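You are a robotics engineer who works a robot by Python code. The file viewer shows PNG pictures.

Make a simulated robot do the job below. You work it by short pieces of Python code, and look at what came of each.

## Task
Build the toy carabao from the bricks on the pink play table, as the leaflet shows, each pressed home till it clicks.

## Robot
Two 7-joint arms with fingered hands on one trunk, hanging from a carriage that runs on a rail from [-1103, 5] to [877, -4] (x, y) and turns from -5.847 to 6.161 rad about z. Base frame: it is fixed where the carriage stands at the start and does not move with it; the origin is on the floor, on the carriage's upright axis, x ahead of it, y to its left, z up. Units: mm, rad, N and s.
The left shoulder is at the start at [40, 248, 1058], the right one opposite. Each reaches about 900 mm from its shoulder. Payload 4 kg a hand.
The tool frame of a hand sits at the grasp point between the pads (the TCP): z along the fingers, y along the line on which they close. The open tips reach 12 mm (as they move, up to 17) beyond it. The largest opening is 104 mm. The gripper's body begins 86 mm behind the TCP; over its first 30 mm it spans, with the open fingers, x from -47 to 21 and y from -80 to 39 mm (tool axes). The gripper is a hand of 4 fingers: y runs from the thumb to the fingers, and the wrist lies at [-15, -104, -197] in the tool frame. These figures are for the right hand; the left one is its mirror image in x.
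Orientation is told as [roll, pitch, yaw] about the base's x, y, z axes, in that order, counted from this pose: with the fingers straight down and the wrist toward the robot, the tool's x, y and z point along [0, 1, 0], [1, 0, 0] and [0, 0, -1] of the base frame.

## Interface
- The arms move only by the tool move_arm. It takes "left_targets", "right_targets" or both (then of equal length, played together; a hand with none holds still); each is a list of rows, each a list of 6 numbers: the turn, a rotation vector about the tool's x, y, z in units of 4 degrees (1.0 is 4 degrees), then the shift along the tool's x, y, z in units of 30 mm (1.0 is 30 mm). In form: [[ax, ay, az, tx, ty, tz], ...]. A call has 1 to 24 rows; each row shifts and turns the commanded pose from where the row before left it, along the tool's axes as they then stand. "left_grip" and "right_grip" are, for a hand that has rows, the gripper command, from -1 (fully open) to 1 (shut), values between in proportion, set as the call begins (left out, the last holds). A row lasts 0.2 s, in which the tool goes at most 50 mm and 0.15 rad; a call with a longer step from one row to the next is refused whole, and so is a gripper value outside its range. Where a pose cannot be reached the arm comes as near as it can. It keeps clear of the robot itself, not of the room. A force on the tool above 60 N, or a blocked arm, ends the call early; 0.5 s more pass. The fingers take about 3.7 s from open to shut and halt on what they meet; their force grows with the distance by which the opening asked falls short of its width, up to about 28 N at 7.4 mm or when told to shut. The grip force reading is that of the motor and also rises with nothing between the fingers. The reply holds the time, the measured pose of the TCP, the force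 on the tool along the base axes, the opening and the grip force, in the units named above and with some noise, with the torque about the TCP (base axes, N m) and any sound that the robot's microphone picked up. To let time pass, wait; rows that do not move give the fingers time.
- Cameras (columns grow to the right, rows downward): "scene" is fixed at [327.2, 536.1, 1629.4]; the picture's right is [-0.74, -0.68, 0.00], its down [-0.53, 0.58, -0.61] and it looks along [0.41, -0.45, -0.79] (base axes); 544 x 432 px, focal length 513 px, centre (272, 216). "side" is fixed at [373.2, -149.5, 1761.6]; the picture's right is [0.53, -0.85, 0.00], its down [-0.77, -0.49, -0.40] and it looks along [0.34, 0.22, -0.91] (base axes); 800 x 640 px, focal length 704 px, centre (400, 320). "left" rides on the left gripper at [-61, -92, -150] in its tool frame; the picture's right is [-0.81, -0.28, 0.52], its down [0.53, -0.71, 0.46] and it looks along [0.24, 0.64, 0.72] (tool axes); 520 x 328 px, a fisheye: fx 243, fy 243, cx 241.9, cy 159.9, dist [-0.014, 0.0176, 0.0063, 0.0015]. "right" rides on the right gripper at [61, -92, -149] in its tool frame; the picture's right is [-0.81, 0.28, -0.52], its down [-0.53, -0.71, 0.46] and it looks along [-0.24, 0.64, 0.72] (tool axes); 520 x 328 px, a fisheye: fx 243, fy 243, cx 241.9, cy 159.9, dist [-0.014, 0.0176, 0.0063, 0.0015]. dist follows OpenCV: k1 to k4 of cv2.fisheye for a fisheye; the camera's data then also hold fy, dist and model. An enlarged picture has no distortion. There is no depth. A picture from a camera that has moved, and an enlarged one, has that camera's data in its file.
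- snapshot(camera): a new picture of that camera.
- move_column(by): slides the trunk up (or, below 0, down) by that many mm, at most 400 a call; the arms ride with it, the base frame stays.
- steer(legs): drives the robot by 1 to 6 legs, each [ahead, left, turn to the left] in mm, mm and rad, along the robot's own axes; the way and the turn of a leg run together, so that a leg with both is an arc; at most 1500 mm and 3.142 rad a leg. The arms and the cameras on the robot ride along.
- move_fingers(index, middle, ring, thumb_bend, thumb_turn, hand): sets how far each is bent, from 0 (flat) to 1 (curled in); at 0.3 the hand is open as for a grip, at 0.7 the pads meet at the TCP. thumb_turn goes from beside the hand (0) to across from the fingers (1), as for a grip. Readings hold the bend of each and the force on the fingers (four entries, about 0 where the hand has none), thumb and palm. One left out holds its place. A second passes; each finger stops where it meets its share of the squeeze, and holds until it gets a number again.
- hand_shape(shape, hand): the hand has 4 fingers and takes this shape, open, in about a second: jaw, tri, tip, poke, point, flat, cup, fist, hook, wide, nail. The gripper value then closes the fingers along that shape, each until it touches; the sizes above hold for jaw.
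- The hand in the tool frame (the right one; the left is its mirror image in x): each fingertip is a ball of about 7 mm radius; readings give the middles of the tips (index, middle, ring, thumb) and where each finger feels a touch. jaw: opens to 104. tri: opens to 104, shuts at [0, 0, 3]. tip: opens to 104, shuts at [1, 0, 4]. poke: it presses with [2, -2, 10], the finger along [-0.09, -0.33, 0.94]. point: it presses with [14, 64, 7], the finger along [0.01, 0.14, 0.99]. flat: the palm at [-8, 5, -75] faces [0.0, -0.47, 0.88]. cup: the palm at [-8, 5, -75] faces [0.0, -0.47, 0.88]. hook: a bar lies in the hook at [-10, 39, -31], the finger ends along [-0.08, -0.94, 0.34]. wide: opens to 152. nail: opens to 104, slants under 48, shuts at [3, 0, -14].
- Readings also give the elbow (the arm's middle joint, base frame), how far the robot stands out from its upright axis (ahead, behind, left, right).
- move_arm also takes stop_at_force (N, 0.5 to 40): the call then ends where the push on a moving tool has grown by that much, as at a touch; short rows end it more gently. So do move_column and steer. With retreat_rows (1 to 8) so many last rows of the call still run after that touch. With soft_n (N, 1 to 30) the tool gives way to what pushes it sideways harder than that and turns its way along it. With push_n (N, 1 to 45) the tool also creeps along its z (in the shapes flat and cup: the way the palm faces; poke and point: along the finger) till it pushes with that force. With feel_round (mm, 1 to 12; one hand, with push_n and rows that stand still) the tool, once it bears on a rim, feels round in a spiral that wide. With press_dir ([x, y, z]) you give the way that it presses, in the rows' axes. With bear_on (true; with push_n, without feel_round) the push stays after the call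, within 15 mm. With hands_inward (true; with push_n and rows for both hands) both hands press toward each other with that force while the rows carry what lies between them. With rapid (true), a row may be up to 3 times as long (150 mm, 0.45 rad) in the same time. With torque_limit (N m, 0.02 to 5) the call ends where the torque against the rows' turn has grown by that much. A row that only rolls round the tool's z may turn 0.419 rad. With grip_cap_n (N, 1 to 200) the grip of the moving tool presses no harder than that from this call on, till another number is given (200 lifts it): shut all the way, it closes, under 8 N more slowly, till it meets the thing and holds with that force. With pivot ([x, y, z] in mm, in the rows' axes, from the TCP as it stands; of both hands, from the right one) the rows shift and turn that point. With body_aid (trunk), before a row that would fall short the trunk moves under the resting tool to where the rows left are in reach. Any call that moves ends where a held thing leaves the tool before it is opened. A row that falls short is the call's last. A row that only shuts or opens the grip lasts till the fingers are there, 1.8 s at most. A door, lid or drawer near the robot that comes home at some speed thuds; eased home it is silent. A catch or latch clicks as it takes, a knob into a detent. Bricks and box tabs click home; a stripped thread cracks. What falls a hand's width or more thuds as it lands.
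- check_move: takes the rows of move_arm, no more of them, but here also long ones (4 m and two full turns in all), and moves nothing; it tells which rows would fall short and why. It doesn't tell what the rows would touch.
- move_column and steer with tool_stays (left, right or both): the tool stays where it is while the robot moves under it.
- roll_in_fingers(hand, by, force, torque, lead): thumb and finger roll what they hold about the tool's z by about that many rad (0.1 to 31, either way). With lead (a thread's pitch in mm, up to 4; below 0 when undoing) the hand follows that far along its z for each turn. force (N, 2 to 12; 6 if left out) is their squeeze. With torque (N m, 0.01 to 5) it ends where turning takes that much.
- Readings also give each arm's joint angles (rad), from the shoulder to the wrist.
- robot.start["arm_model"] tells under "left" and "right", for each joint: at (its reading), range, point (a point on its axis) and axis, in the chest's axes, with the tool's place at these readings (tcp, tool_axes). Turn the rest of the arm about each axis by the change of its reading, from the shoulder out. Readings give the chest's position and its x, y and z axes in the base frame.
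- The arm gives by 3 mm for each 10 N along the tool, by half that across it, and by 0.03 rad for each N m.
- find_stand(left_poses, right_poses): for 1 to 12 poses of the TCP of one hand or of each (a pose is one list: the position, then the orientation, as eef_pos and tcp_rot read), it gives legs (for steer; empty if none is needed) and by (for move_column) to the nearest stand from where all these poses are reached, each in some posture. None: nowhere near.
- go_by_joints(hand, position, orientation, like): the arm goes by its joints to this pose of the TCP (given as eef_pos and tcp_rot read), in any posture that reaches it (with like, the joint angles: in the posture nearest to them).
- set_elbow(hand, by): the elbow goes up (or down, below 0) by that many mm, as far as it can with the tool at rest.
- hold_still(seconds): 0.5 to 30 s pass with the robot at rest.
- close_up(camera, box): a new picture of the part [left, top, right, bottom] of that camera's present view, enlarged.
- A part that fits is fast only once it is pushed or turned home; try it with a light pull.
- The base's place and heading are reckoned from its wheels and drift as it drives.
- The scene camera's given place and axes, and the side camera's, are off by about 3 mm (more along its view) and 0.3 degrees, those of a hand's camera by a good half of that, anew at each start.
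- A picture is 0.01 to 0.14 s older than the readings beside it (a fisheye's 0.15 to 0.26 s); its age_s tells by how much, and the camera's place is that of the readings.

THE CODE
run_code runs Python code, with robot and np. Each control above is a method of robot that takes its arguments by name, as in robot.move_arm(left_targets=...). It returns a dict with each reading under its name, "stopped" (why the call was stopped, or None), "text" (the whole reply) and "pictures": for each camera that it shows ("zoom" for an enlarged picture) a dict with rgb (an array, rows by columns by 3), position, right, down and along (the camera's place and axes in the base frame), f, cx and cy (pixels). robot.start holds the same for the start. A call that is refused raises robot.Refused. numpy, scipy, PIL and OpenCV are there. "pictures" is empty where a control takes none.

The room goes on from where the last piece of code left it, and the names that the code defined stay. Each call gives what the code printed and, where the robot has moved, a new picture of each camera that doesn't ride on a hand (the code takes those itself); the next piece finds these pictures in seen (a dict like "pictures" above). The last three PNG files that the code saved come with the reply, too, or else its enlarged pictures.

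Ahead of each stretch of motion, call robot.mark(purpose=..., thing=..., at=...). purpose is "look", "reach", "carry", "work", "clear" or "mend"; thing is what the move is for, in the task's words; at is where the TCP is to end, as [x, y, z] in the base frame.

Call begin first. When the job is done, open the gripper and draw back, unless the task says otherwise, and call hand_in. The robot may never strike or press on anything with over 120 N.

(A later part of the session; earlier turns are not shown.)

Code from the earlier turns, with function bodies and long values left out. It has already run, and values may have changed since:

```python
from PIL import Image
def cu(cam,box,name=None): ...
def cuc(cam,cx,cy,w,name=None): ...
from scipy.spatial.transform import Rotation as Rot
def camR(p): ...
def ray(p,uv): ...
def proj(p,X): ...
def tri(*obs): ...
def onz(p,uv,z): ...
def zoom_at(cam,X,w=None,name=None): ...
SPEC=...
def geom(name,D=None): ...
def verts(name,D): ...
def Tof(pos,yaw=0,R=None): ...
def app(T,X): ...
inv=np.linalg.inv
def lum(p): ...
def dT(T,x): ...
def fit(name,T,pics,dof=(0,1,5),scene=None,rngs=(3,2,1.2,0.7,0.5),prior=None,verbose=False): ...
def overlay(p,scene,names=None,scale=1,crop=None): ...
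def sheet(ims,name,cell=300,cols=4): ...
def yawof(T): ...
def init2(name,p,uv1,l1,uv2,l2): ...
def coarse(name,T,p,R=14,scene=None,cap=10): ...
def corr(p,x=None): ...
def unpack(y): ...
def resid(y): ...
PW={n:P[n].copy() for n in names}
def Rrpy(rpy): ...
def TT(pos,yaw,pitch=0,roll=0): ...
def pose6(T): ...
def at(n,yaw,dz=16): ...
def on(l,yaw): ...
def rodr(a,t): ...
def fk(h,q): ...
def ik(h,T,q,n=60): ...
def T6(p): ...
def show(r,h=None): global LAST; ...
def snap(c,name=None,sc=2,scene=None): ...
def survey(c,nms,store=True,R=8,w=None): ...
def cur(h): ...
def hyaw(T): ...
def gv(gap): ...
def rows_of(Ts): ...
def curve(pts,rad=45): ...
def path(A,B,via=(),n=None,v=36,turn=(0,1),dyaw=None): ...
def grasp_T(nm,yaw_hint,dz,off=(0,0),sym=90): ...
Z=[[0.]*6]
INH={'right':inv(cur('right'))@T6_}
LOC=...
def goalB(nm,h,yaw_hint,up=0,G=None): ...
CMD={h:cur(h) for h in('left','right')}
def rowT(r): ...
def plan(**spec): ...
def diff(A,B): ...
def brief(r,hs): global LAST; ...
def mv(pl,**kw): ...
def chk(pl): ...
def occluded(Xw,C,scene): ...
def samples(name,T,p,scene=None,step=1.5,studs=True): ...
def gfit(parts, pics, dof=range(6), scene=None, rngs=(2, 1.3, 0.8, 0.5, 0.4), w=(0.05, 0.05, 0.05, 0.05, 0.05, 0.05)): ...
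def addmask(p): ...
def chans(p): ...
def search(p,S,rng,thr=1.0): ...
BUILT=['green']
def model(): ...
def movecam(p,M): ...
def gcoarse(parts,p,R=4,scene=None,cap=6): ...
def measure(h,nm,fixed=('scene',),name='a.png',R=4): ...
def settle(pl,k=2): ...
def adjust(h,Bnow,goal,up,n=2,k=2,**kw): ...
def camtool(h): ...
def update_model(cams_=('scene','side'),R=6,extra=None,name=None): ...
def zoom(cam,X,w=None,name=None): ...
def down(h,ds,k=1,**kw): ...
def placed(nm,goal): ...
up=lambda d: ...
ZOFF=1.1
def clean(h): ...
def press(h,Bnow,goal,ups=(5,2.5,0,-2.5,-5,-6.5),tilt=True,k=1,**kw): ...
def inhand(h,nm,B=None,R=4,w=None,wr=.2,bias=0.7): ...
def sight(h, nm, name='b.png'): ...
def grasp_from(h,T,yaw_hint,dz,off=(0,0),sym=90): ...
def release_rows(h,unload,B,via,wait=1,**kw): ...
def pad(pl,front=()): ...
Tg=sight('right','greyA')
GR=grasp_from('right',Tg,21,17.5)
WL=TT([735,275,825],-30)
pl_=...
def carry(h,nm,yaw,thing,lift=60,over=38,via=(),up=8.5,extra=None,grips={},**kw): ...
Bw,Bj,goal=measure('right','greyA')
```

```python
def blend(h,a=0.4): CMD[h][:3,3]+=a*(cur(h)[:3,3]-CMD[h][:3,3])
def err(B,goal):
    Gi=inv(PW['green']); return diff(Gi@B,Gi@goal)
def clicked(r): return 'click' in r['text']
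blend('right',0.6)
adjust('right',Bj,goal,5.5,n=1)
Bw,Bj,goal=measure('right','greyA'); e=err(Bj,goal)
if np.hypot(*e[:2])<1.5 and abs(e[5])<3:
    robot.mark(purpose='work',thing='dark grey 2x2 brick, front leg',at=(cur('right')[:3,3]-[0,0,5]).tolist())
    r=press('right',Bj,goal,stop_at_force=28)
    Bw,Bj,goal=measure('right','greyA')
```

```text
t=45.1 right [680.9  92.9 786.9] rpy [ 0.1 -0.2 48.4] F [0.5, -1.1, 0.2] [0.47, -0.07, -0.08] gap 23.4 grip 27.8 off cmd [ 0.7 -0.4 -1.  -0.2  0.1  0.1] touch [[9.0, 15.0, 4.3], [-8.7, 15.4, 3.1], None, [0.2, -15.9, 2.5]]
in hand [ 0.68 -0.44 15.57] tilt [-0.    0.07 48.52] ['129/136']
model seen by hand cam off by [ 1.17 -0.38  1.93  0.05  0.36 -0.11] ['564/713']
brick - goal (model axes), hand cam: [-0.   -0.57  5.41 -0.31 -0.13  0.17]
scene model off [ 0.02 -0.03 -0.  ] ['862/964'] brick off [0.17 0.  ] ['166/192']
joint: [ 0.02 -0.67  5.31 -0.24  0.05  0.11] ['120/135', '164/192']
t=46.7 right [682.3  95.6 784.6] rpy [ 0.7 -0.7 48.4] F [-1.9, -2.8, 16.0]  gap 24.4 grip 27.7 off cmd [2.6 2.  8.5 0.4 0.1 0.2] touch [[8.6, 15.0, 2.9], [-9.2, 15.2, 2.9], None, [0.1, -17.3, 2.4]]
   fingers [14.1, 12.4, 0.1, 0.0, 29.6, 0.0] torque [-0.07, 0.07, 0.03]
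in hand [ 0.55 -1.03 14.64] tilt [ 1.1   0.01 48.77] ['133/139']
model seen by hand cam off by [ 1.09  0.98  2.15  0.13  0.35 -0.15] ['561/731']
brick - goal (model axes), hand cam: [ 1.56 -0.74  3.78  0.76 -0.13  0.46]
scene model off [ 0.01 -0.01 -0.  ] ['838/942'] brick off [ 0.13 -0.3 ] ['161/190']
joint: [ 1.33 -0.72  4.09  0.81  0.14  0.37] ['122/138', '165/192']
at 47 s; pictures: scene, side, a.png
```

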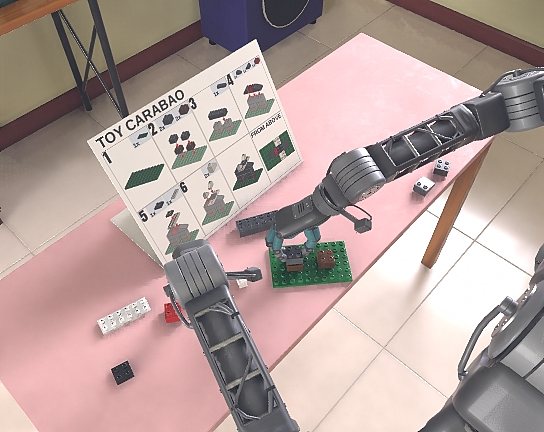

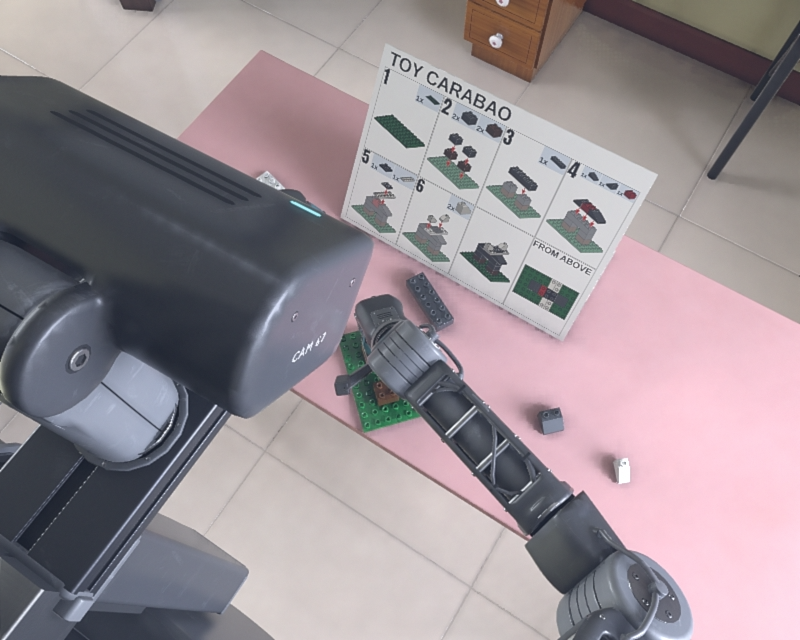

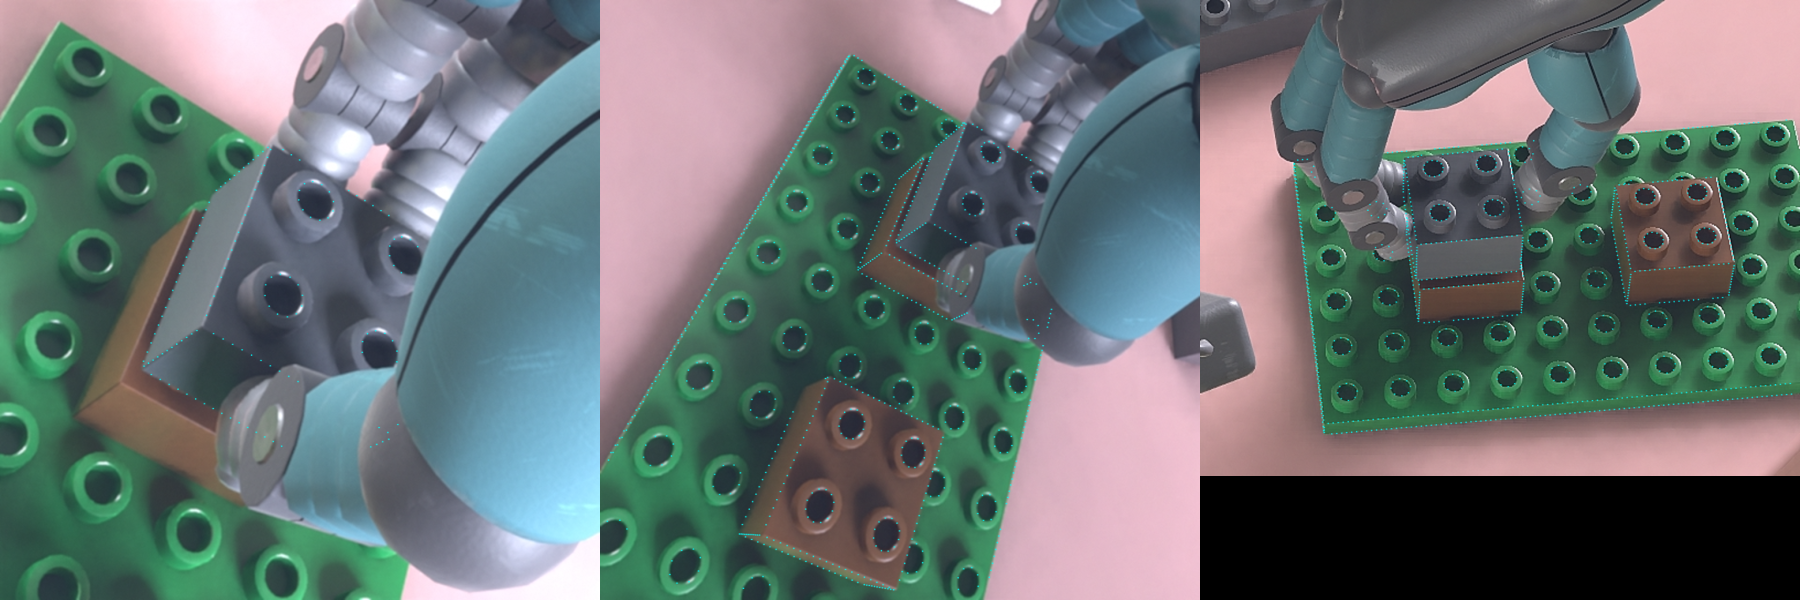

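```python
def nudge(h,Bnow,goal,dz,gain=1.0,k=2):
    d=(goal[:3,3]-Bnow[:3,3])*gain; d[2]=0
    A=Tof([0,0,dz])@CMD[h]; dy=(yawof(goal)-yawof(Bnow)+180)%360-180
    Bt=dT(A,np.r_[d,0,0,dy*gain])
    return mv(settle({h+'_targets':rows_of([CMD[h],A,Bt] if dz>0 else [CMD[h],Bt])},k))
nudge('right',Bj,goal,8.5)
Bw,Bj,goal=measure('right','greyA')
```

```text
t=47.6 right [677.5  92.7 784. ] rpy [ 0.6 -0.4 48. ] F [0.5, 0.6, 1.0] [0.18, 0.2, 1.13] gap 24.2 grip 27.6 off cmd [-0.8 -0.4 -0.6  0.1  0.3  0.1] touch [[8.9, 15.0, 2.8], [-8.6, 14.7, 3.1], None, [1.4, -16.8, 1.8]]
in hand [ 1.87 -1.23 14.68] tilt [ 2.25 -0.42 46.97] ['115/130']
model seen by hand cam off by [-3.12 -0.27  1.33  0.1   0.41 -1.92] ['558/711']
brick - goal (model axes), hand cam: [-0.38  0.92  4.    1.88 -0.61  0.44]
scene model off [-0.38 -0.34  0.16] ['267/533'] brick off [-0.66  0.39] ['103/157']
joint: [-0.64  0.84  4.02  1.25 -0.14  0.19] ['94/135', '82/147']
at 48 s; pictures: scene, side, a.png
```

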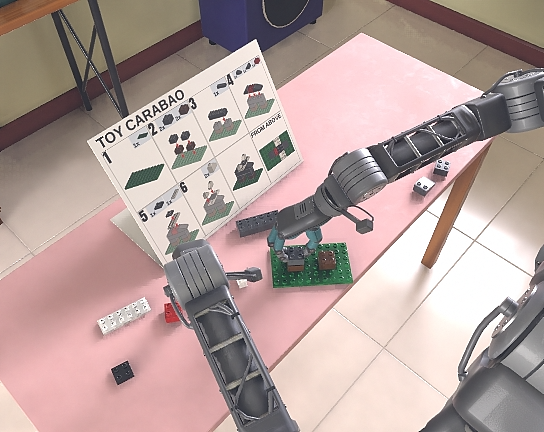

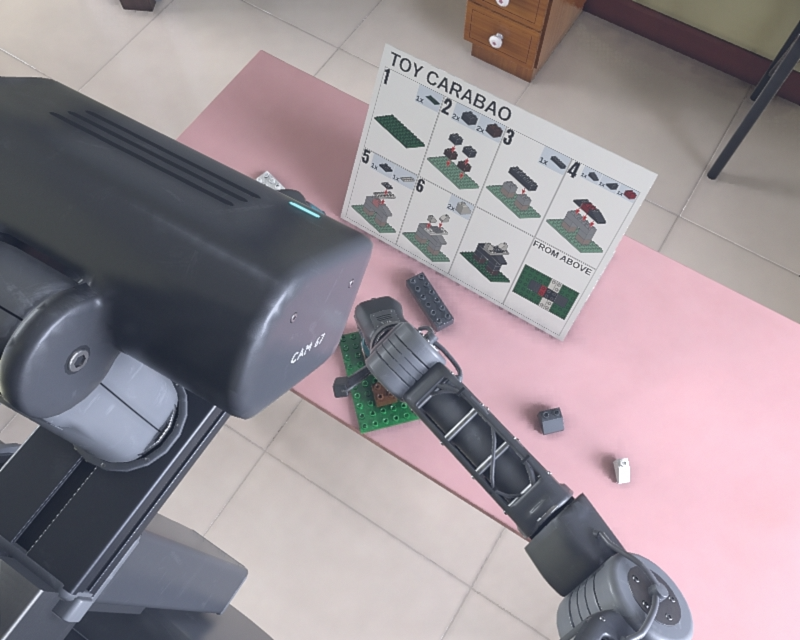

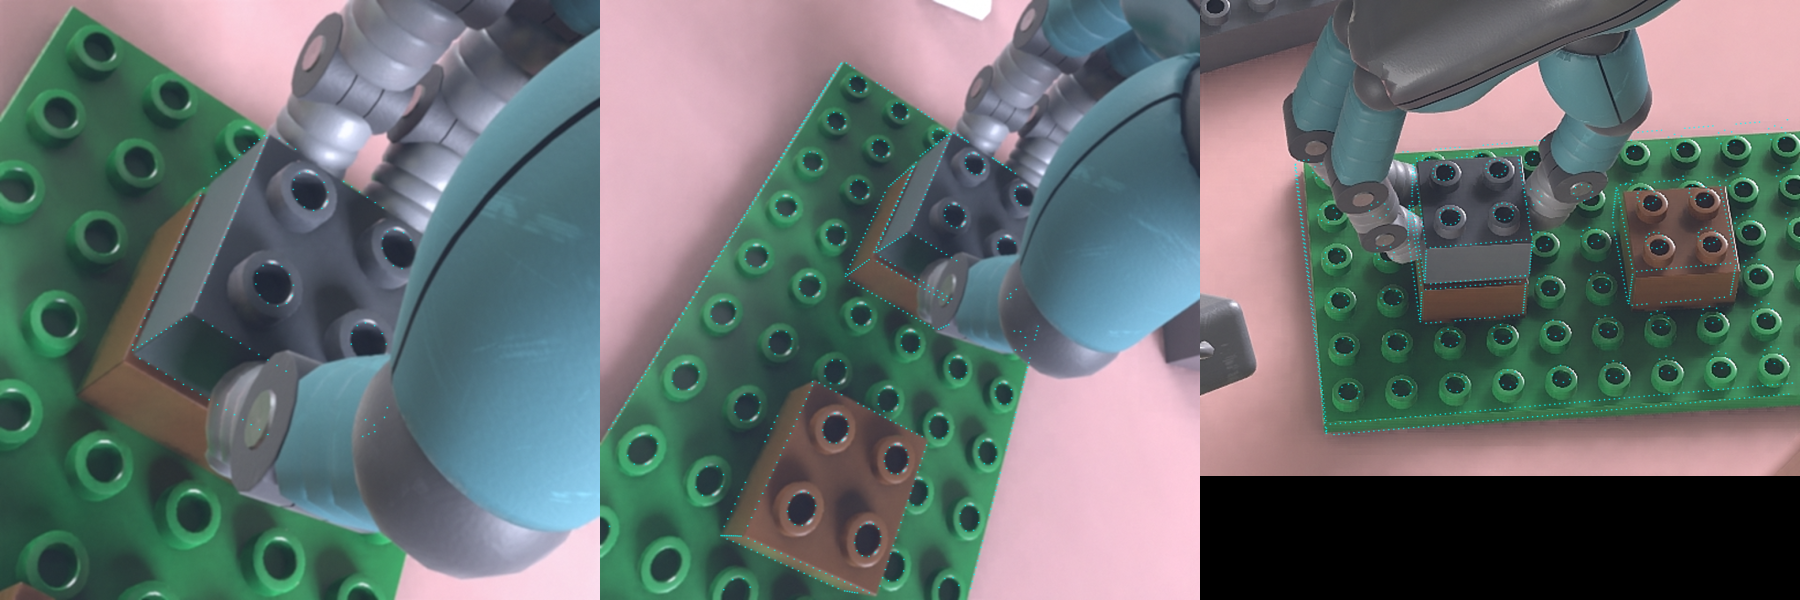

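```python
def measure(h,nm,fixed=('scene',),name='a.png',R=4,out=True):
    B,pb=inhand(h,nm,R=R)
    pw=zoom(h,app(PW['green'],np.array(LOC[nm][0])*[0.7,0.7,0.7]),180)
    Md=model(); Z1=Tof([0,0,ZOFF]); M=gcoarse({n:Z1@T for n,T in Md.items()},pw,5,{nm:B})@Z1
    M1,x,i=gfit({n:M@T for n,T in Md.items()},[pw],rngs=(2.5,1.5,1,0.7,0.5),scene={nm:B},w=(.05,.05,.05,2,2,.05)); M=M1@M
    Gh=M@PW['green']; d=diff(Gh,PW['green']); print('  model by hand cam',d,i)
    pf=[]
    for c in fixed:
        p=zoom(c,app(PW['green'],np.array(LOC[nm][0])*[0.4,0.4,0.7]),{'scene':100,'side':133}[c]); best=None
        for M0 in (np.eye(4),dT(PW['green'],np.r_[d[:2]-[0.8,0.3],0,0,0,d[5]])@inv(PW['green'])):
            Mc,x,i=gfit({n:M0@T for n,T in model().items()},[p],dof=(0,1,5),rngs=(2,1.2,0.5),scene={nm:M0@PW['green']@inv(Gh)@B}); k=int(i[0].split('/')[0])
            if best is None or k>best[0]: best=(k,Mc@M0,i)
        Mc=best[1]; dd=diff(Mc@PW['green'],PW['green'])[[0,1,5]]
        if not pf:
            for n in BUILT: PW[n]=Mc@PW[n]
        else: p=movecam(p,inv(Mc))
        M2,x2,i2=gfit({nm:PW['green']@inv(Gh)@B},[p],dof=(0,1),rngs=(1.5,1,0.5),scene=model()); print(' ',c,'model moved',dd,best[2],'brick off',x2[:2],i2); pf.append(p)
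    Md=model(); M=Gh@inv(PW['green']); Bw=inv(M)@B; goal=goalB(nm,h,hyaw(cur(h))); Bj=Bw
    print('  ERR hand :',err(Bw,goal))
    ims=[overlay(pb,{nm:B},scale=2),overlay(pw,{**{n:M@T for n,T in Md.items()},nm:B},scale=2)]
    if pf:
        M2,x,i=gfit({nm:Bw},[movecam(pb,inv(M))]+pf,rngs=(1,0.7,0.5),scene=Md,w=(.1,.1,.1,.2,.2,.2)); Bj=M2@Bw
        print('  ERR joint:',err(Bj,goal),i); ims+=[overlay(p,{**Md,nm:Bj},scale=2) for p in pf]
    sheet(ims,name,520,3 if len(ims)==3 else 2)
    return Bw,Bj,goal
Bw,Bj,goal=measure('right','greyA')
```

```text
in hand [ 1.95 -1.37 14.46] tilt [ 2.4  -0.48 46.78] ['109/130']
  model by hand cam [-3.08 -0.27  1.32  0.06  0.36 -1.91] ['554/708']
  scene model moved [-2.59  0.15 -1.84] ['904/1038'] brick off [0.41 0.81] ['133/193']
  ERR hand : [-0.56  0.99  4.23  2.09 -0.67  0.25]
  ERR joint: [ 0.02 -0.    3.32  0.48 -0.42 -0.12] ['124/136', '175/195']
at 48 s; pictures: a.png
```

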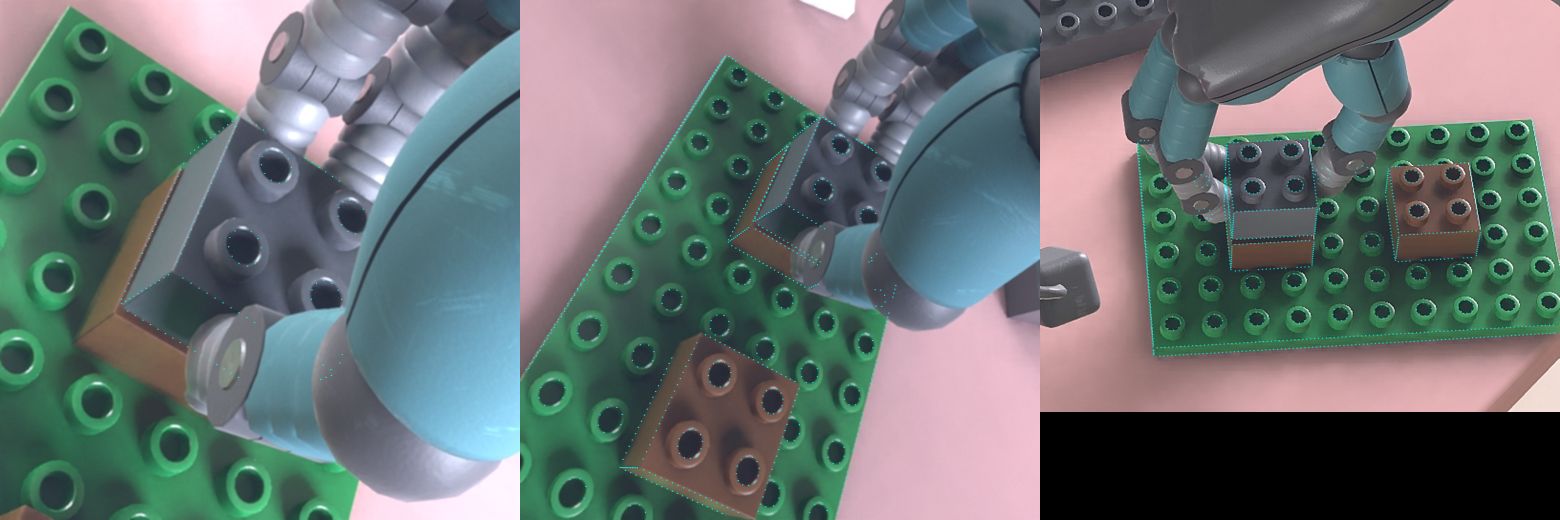

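```python
r=down('right',[2.5,5,7.5,9.5])
Bw,Bj,goal=measure('right','greyA')
```

```text
t=48.7 right [677.6  93.9 780.1] rpy [ 0.6 -0.5 48. ] F [-2.4, -1.9, 11.5]  gap 24.2 grip 27.8 off cmd [-0.7  0.8  5.   0.1  0.1  0.1] touch [[8.7, 14.9, 3.4], [-8.9, 13.3, 2.5], None, [0.9, -17.6, 2.9]]
   >> None ['heard: click']
   fingers [13.8, 12.0, 0.1, 0.1, 28.2, 0.1] torque [-0.08, 0.05, -0.03]
in hand [ 1.81 -1.89 14.09] tilt [ 2.85  0.18 46.64] ['124/133']
  model by hand cam [-0.67  0.53  0.85 -0.05  0.23 -0.06] ['586/716']
  scene model moved [0.16 0.08 0.01] ['921/1047'] brick off [0.11 1.05] ['124/191']
  ERR hand : [-0.64  0.68  1.16  2.71 -0.01  0.08]
  ERR joint: [ 0.08  0.34 -0.14  2.83 -0.01  0.14] ['122/134', '121/167']
at 49 s; pictures: scene, side, a.png
```

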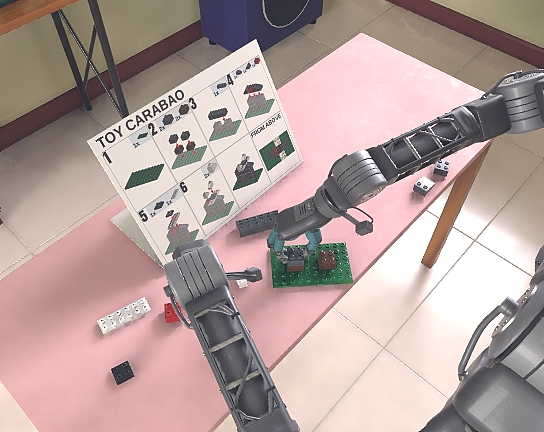

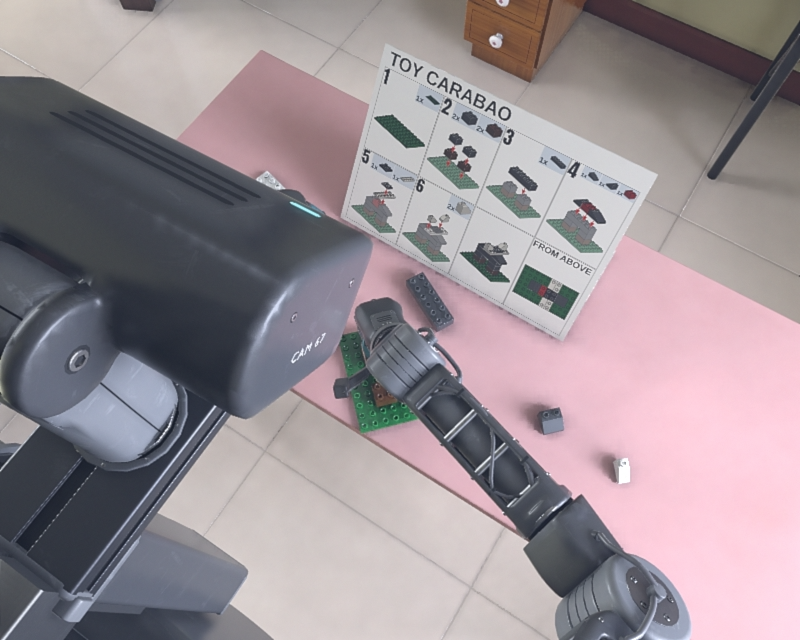

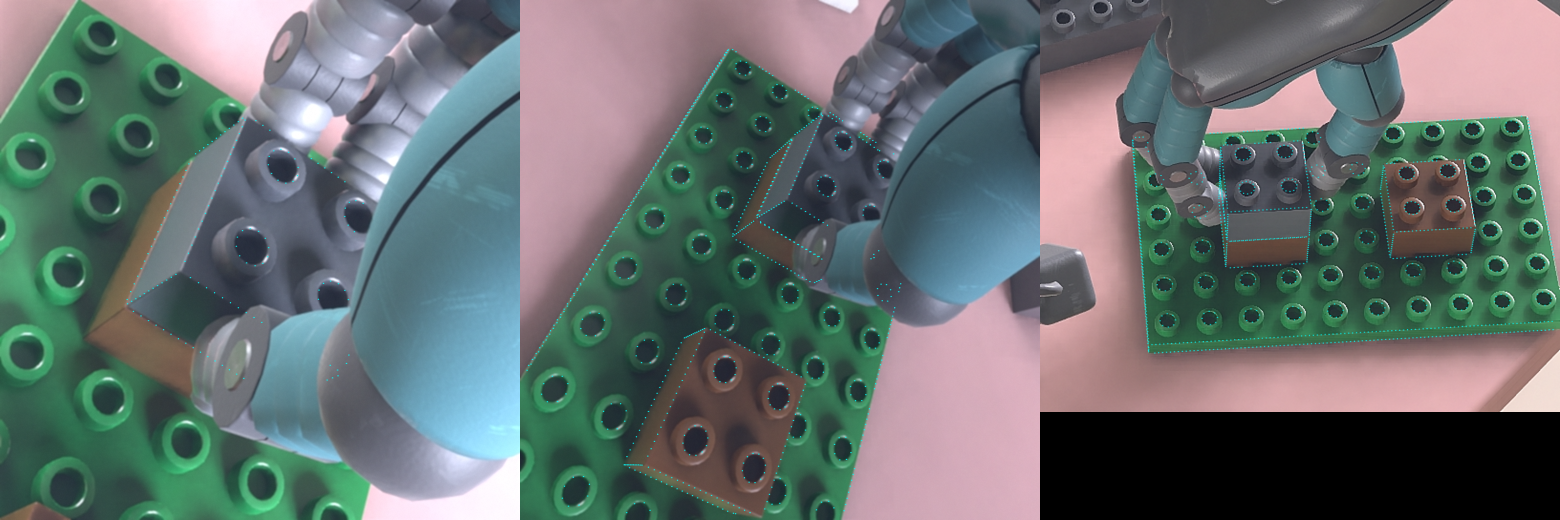

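```python
placed('greyA',goal)
def inhand(h,nm,B=None,R=4,w=None,wr=.25,bias=0.5):
    B=cur(h)@INH[h] if B is None else B
    c=app(B,[0,0,geom(nm)['h']*0.7]); B=Tof(c-[0,0,geom(nm)['h']*0.7],yawof(B))
    pb=zoom(h,c,w or (190 if SPEC[nm][0]>3 else 110)); best=None
    d=B[:3,3]-pb['position']; d/=np.linalg.norm(d)
    for dy,dd in((0,0.5),(-1.5,2),(1.5,-1)):
        B1=dT(B,np.r_[d*dd,0,0,dy]); B1=gcoarse({nm:B1},pb,R)@B1
        M,x,i=gfit({nm:B1},[pb],rngs=(1.2,0.8,0.6,0.4),w=(.1,.1,.1,wr,wr,wr)); k=int(i[0].split('/')[0])
        if best is None or k>best[0]+2: best=(k,M@B1,i)
    B=Tof(-bias*d)@best[1]; INH[h]=inv(cur(h))@B
    print('  in hand',INH[h][:3,3],'tilt',Rot.from_matrix(B[:3,:3]).as_euler('ZYX',degrees=True)[::-1],best[2])
    return B,pb
def verify(nms,name='c.png'):
    update_model()
    ps_=[zoom(c,app(PW['green'],[0,0,45])) for c in('scene','side')]
    for nm in nms:
        M,x,i=gfit({nm:PW[nm]},ps_,scene=model(),rngs=(1.5,1,0.7,0.5)); print('verify',nm,err(M@PW[nm],PW[nm]),i)
    sheet([p['rgb'] for p in ps_],name,600,2)
def leave_to(h,nm,yaw,thing,unload=5,gap=46,rise=50,hover=50,via=(),sym=90,off=(0,0),**kw):
    Tn=grasp_T(nm,yaw,hover,off,sym)
    pl={h+'_targets':release_rows(h,unload,Tn,[CMD[h][:3,3]+[0,0,rise],*via,Tn[:3,3]+[0,0,35]],turn=(0.15,0.95),**kw)}
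    assert chk(pl)
    robot.mark(purpose='reach',thing=thing,at=(Tn[:3,3]-[0,0,hover-17]).tolist())
    r=mv(settle(pl,min(2,24-len(pl[h+'_targets']))),**{h+'_grip':gv(gap)}); blend(h); return r
leave_to('right','greyB',22,'second dark grey 2x2 brick',v=45)
verify(['brownL','greyA'])
Tg=sight('right','greyB')
```

```text
t=52.7 right [ 599.5 -340.3  790. ] rpy [ 0.  -0.1 21.7] F [-0.1, -0.7, 0.0] [-0.01, 0.13, -0.64] gap 48.1 grip 0.1 off cmd [ 0.4 -0.2  1.5  0.  -0.1 -0.1] touch 
model moved [-0.31 -0.6   0.05] ['1148/1338', '1313/1413']
verify brownL [ 0.07  0.03  0.13  0.1  -0.05  0.1 ] ['106/111', '110/116']
verify greyA [ 0.08 -0.05 -0.02  0.32 -0.36  0.38] ['190/196', '198/203']
sight greyB [ 0.96 -1.19  1.24  0.    0.   -0.43] ['159/176']
at 53 s; pictures: scene, side, c.png, b.png
```

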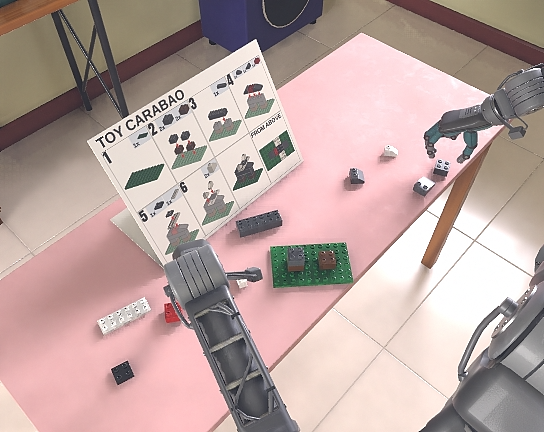

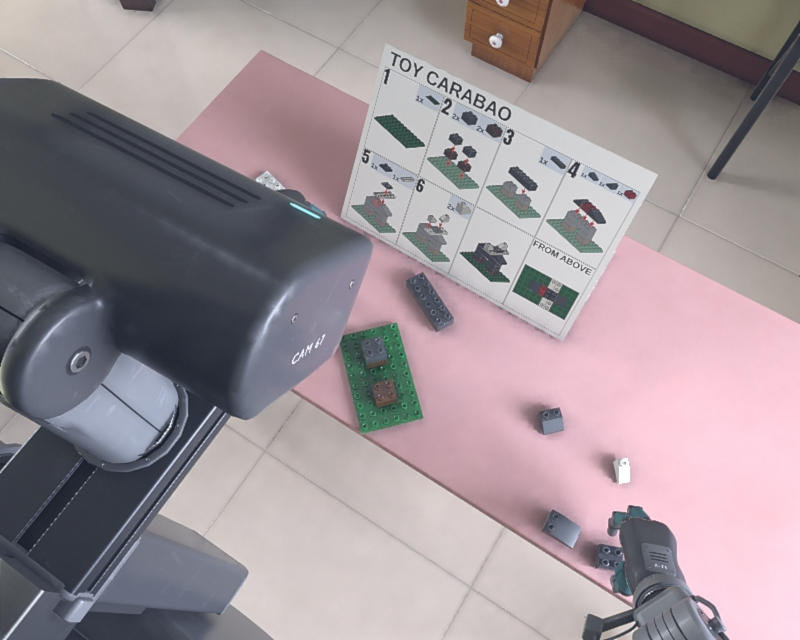

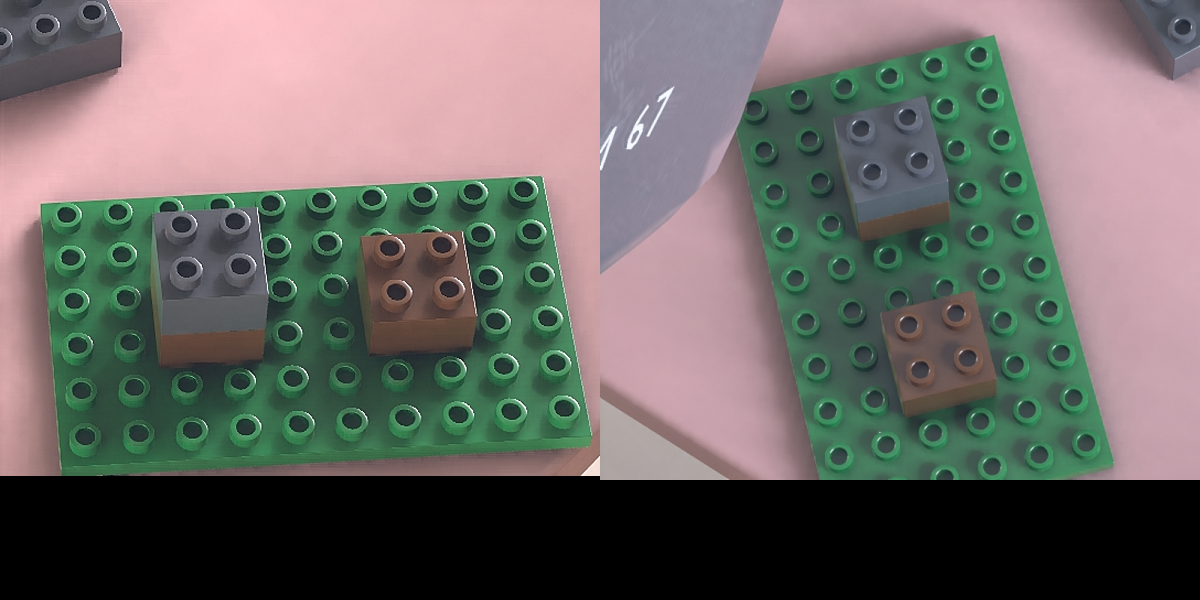

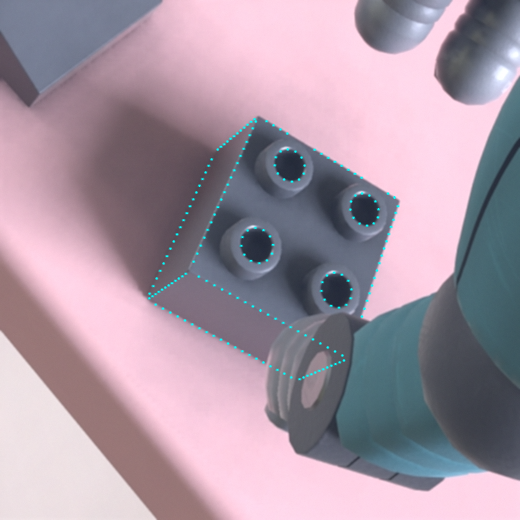

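```python
def pick(h,nm,T,yaw,dz=17.5,off=(0,0),sym=90,**kw):
    Gt=grasp_from(h,T,yaw,dz,off,sym)
    mv({h+'_targets':rows_of(path(CMD[h],Gt,n=4))})
    r=mv({h+'_targets':Z},**{h+'_grip':1},**kw); print('   fingers',r[h+'_finger forces']); blend(h)
    B,pb=inhand(h,nm,B=T); Image.fromarray(overlay(pb,{nm:B})).save('b.png'); return r
r=pick('right','greyB',Tg,22)
if 20<r['right_finger_gap']<30:
    carry('right','greyB',48,'dark grey 2x2 brick, rear leg',lift=70,up=11)
    blend('right')
    Bw,Bj,goal=measure('right','greyB')
```

```text
t=53.9 right [ 598.8 -341.9  756.4] rpy [-0.1 -0.1 21.9] F [-0.9, -0.1, -0.7]  gap 48.1 grip 0.1 off cmd [-1.  -0.7  0.1 -0.1 -0.1  0.5] touch 
t=55.6 right [ 599.  -342.   756.4] rpy [-0.1 -0.1 21.9] F [-0.1, 0.7, -0.1] [-0.14, -0.15, 0.32] gap 25.8 grip 28.0 off cmd [-0.8 -0.8  0.1 -0.1 -0.1  0.5] touch [[9.2, 16.1, 2.9], [-9.4, 16.0, 2.9], None, [1.8, -16.4, 1.1]]
   fingers [12.4, 12.4, 0.0, 0.0, 25.0, 0.0]
  in hand [ 1.51  0.23 16.42] tilt [-0.    0.68 21.76] ['134/141']
t=59.8 right [632.   44.9 790.1] rpy [-0.2  0.1 46.8] F [0.9, -0.1, -0.2] [-0.06, -0.02, 0.06] gap 23.4 grip 28.1 off cmd [-1.3 -0.2 -2.5 -0.2 -0.1 -0. ] touch [[8.1, 14.3, 3.6], [-7.3, 16.1, 3.3], None, [-0.5, -15.8, 2.3]]
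  in hand [ 1.32 -0.38 16.64] tilt [ 0.16  0.83 47.49] ['133/141']
  model by hand cam [-0.44 -0.69  0.61  0.1   0.11  0.01] ['604/915']
  scene model moved [ 0.02 -0.02  0.  ] ['1029/1176'] brick off [ 0.41 -0.49] ['171/188']
  ERR hand : [-0.87  0.81  8.75  0.01  0.84  0.8 ]
  ERR joint: [-0.9   0.87  9.42  0.27  1.01  0.69] ['86/137', '160/189']
at 60 s; pictures: scene, side, b.png, a.png
```

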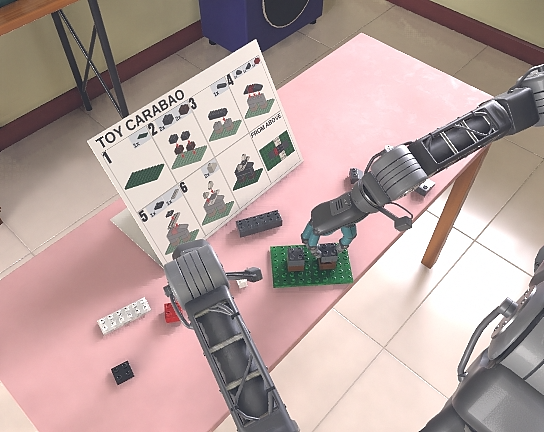

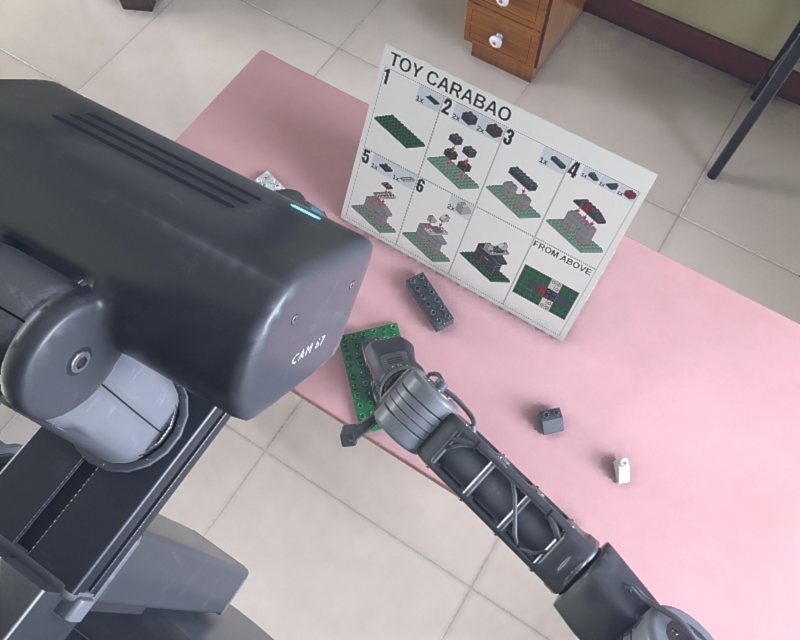

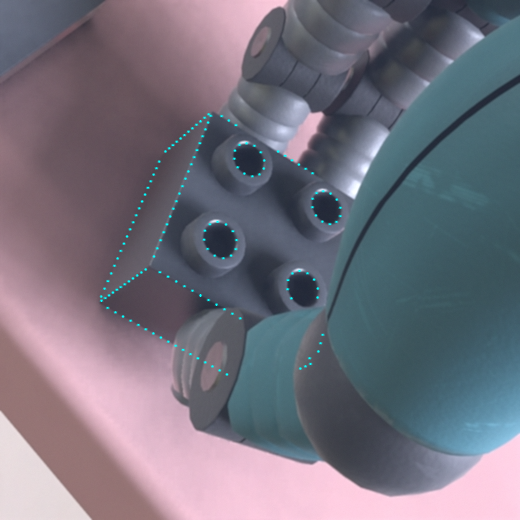

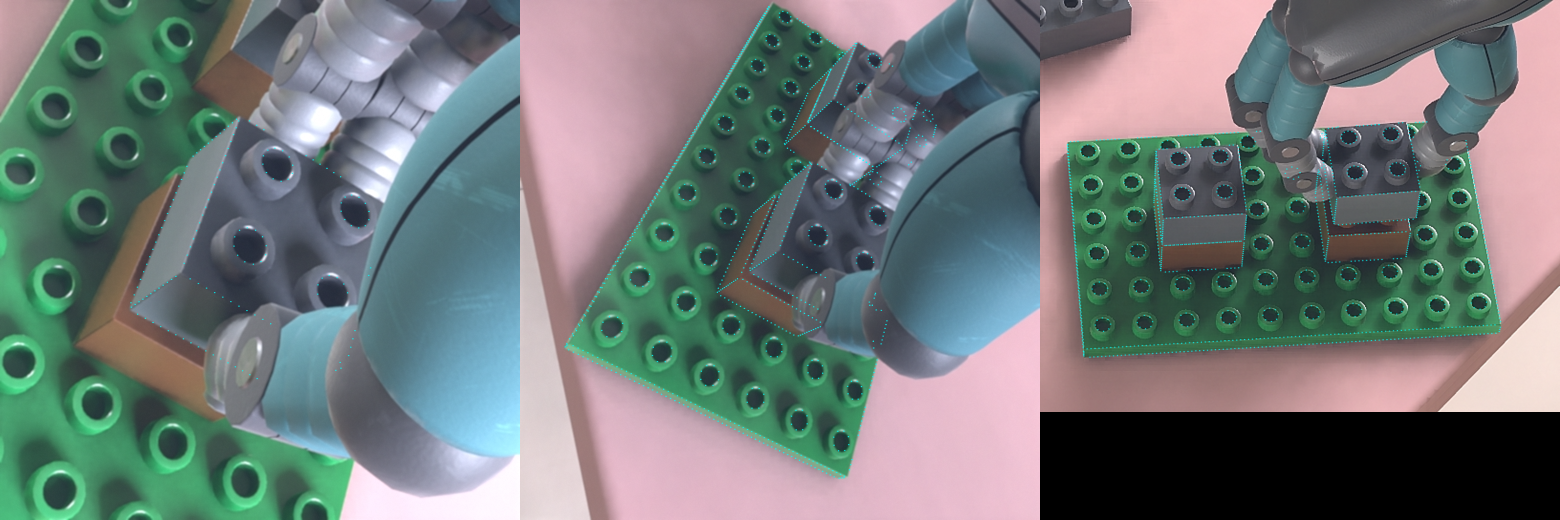

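```python
def flat(B,a=0.0):
    U=Tof(B[:3,3],yawof(B)); rv=Rot.from_matrix(B[:3,:3]@U[:3,:3].T).as_rotvec()*a
    return dT(U,np.r_[0,0,0,np.degrees(rv)])
def seat(h,nm,thing,fixed,Bj,goal,depth=9.5,first=True,ta=0.5):
    if first:
        adjust(h,flat(Bj,ta),goal,6,n=1)
        Bw,Bj,goal=measure(h,nm,fixed)
    robot.mark(purpose='work',thing=thing,at=(cur(h)[:3,3]-[0,0,6]).tolist())
    press(h,flat(Bj),goal,ups=(5,2),k=2)
    Bw,Bj,goal=measure(h,nm,fixed); e=err(Bj,goal); ok=False
    if np.hypot(*e[:2])<0.7 and abs(e[5])<1.5:
        r=down(h,[depth*0.3,depth*0.6,depth*0.85,depth]); ok=clicked(r)
        Bw,Bj,goal=measure(h,nm,fixed)
    return ok,Bj,goal
ok,Bj,goal=seat('right','greyB','dark grey 2x2 brick, rear leg',('scene',),Bj,goal,depth=9); print(ok)
```

```text
t=60.5 right [634.5  44.3 787.2] rpy [-0.1 -0.4 46.1] F [0.4, 0.1, -0.4] [0.21, 0.08, 0.01] gap 23.4 grip 28.0 off cmd [ 0.6 -0.7 -1.  -0.   0.1  0. ] touch [[8.6, 15.9, 4.2], [-8.0, 16.3, 3.4], None, [-0.2, -16.1, 3.2]]
  in hand [ 1.31 -0.53 16.43] tilt [ 0.29  0.39 46.92] ['135/142']
  model by hand cam [ 0.89 -1.15  1.48  0.15  0.11 -0.09] ['603/919']
  scene model moved [0.01 0.01 0.  ] ['1033/1183'] brick off [0.06 0.24] ['167/185']
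  ERR hand : [-0.15 -0.12  5.2   0.11  0.42  0.34]
  ERR joint: [-0.04 -0.25  4.91 -0.06  0.6   0.29] ['136/142', '168/186']
t=61.4 right [634.1  45.9 786.6] rpy [-0.1 -0.4 45.7] F [0.1, 0.3, 0.5] [0.17, -0.17, 0.61] gap 23.4 grip 28.0 off cmd [ 0.4  0.7  1.3 -0.   0.1 -0.1] touch [[9.1, 15.2, 4.3], [-7.5, 15.6, 3.4], None, [-0.7, -16.7, 3.1]]
   fingers [12.4, 14.3, 0.0, 0.0, 26.9, 0.0] torque [0.04, 0.0, 0.02]
  in hand [ 1.31 -0.28 16.76] tilt [ 0.3   0.36 46.48] ['137/143']
  model by hand cam [ 0.54  0.33  2.13  0.1   0.14 -0.05] ['609/915']
  scene model moved [ 0.34  0.22 -0.02] ['1039/1184'] brick off [-0.05 -0.21] ['163/185']
  ERR hand : [ 0.13 -0.    3.59  0.14  0.33 -0.15]
  ERR joint: [-0.08  0.    3.83 -0.04  0.53 -0.22] ['134/142', '166/184']
t=62.5 right [635.3  46.3 782.7] rpy [ 0.  -0.5 45.8] F [-1.7, -1.0, 9.1]  gap 23.4 grip 27.9 off cmd [ 1.6  1.1  6.4  0.1  0.1 -0. ] touch [[8.3, 15.6, 3.9], [-7.9, 15.5, 3.1], None, [0.4, -15.7, 3.2]]
   fingers [12.6, 14.0, 0.0, 0.0, 29.0, 0.0] torque [-0.03, 0.02, 0.05]
  in hand [ 1.82 -0.86 15.74] tilt [ 2.    0.64 46.57] ['137/140']
  model by hand cam [ 1.02  0.34  1.02  0.06  0.16 -0.01] ['622/911']
  scene model moved [0.48 0.59 0.01] ['1048/1183'] brick off [-0.32  0.63] ['168/188']
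  ERR hand : [-0.07  0.37  1.79  1.84  0.57 -0.09]
  ERR joint: [-0.1   0.3   1.16  1.29  1.16 -0.26] ['104/144', '159/189']
False
at 63 s; pictures: scene, side, a.png
```

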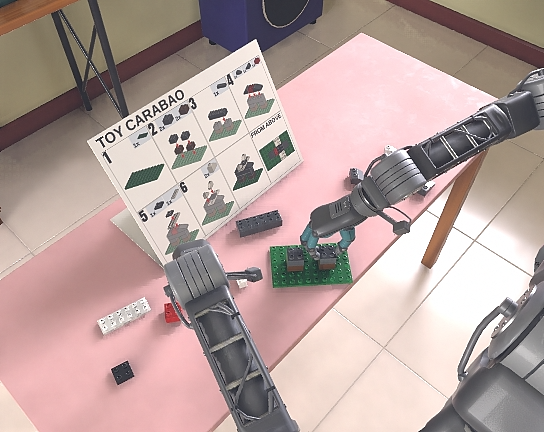

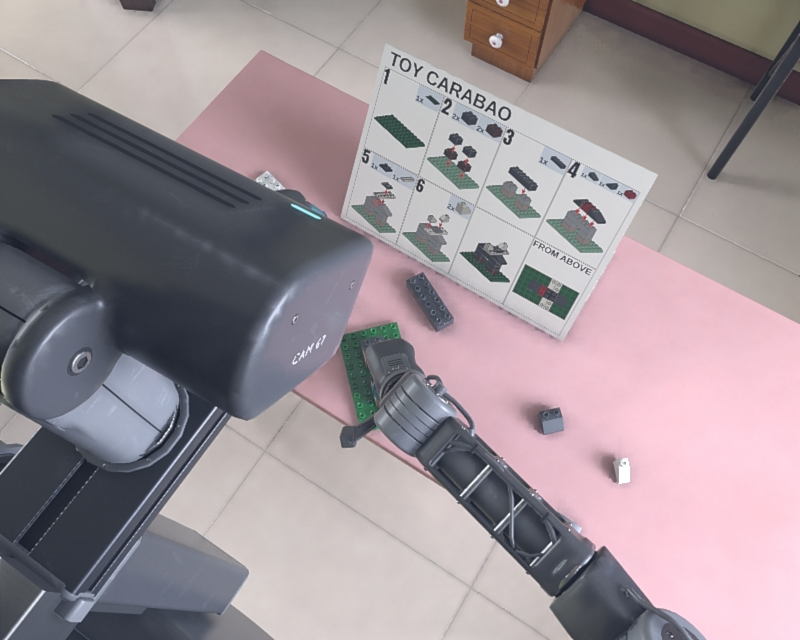

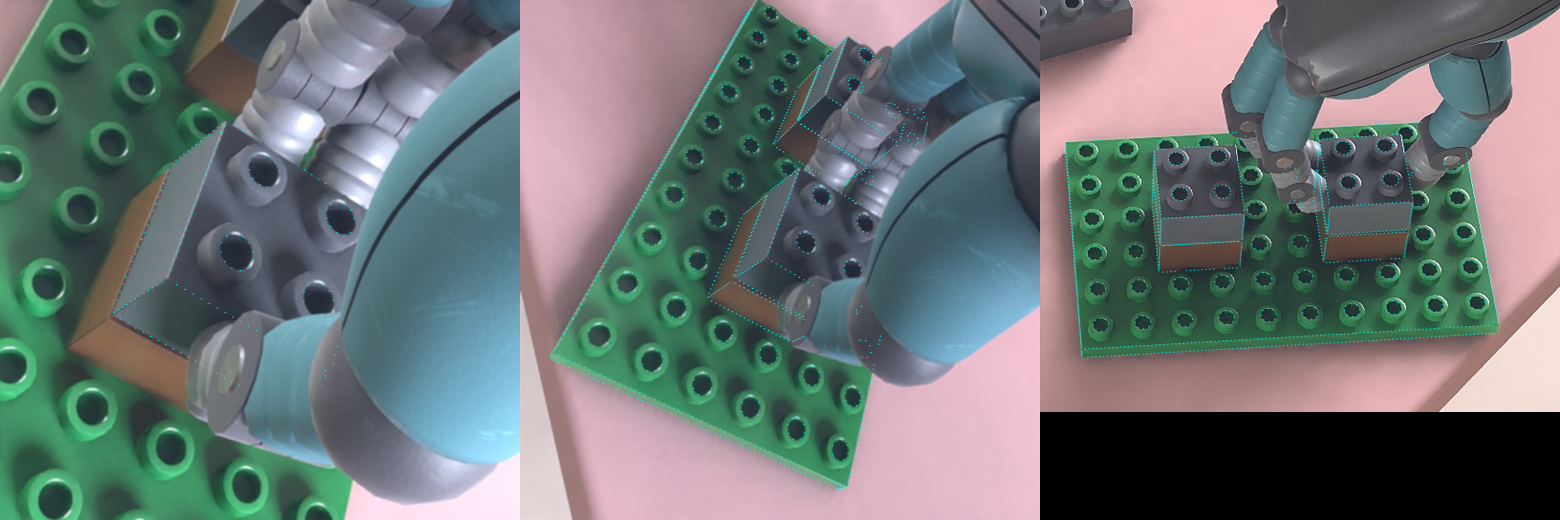

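```python
r=down('right',[2,3.5])
Bw,Bj,goal=measure('right','greyB')
```

```text
t=63.2 right [635.5  47.  781.2] rpy [ 0.  -0.8 46. ] F [-2.5, -2.0, 14.9]  gap 23.5 grip 27.6 off cmd [ 1.8  1.8  8.4  0.3 -0.1  0.2] touch [[8.3, 15.0, 4.1], [-8.8, 15.3, 2.9], None, [0.2, -16.4, 3.5]]
   >> None ['heard: click']
   fingers [13.1, 14.5, 0.0, 0.0, 30.1, 0.0] torque [-0.04, 0.07, 0.06]
  in hand [ 0.97 -0.48 16.08] tilt [ 0.67 -0.09 46.29] ['132/138']
  model by hand cam [ 1.25 -0.03  1.37  0.    0.   -0.06] ['598/899']
  scene model moved [-0.01 -0.   -0.01] ['1039/1160'] brick off [-0.16 -0.36] ['164/188']
  ERR hand : [ 0.41  0.13 -0.36  0.66 -0.09 -0.32]
  ERR joint: [ 0.01  0.17  0.07  0.31  0.19 -0.58] ['132/139', '169/187']
at 63 s; pictures: scene, side, a.png
```

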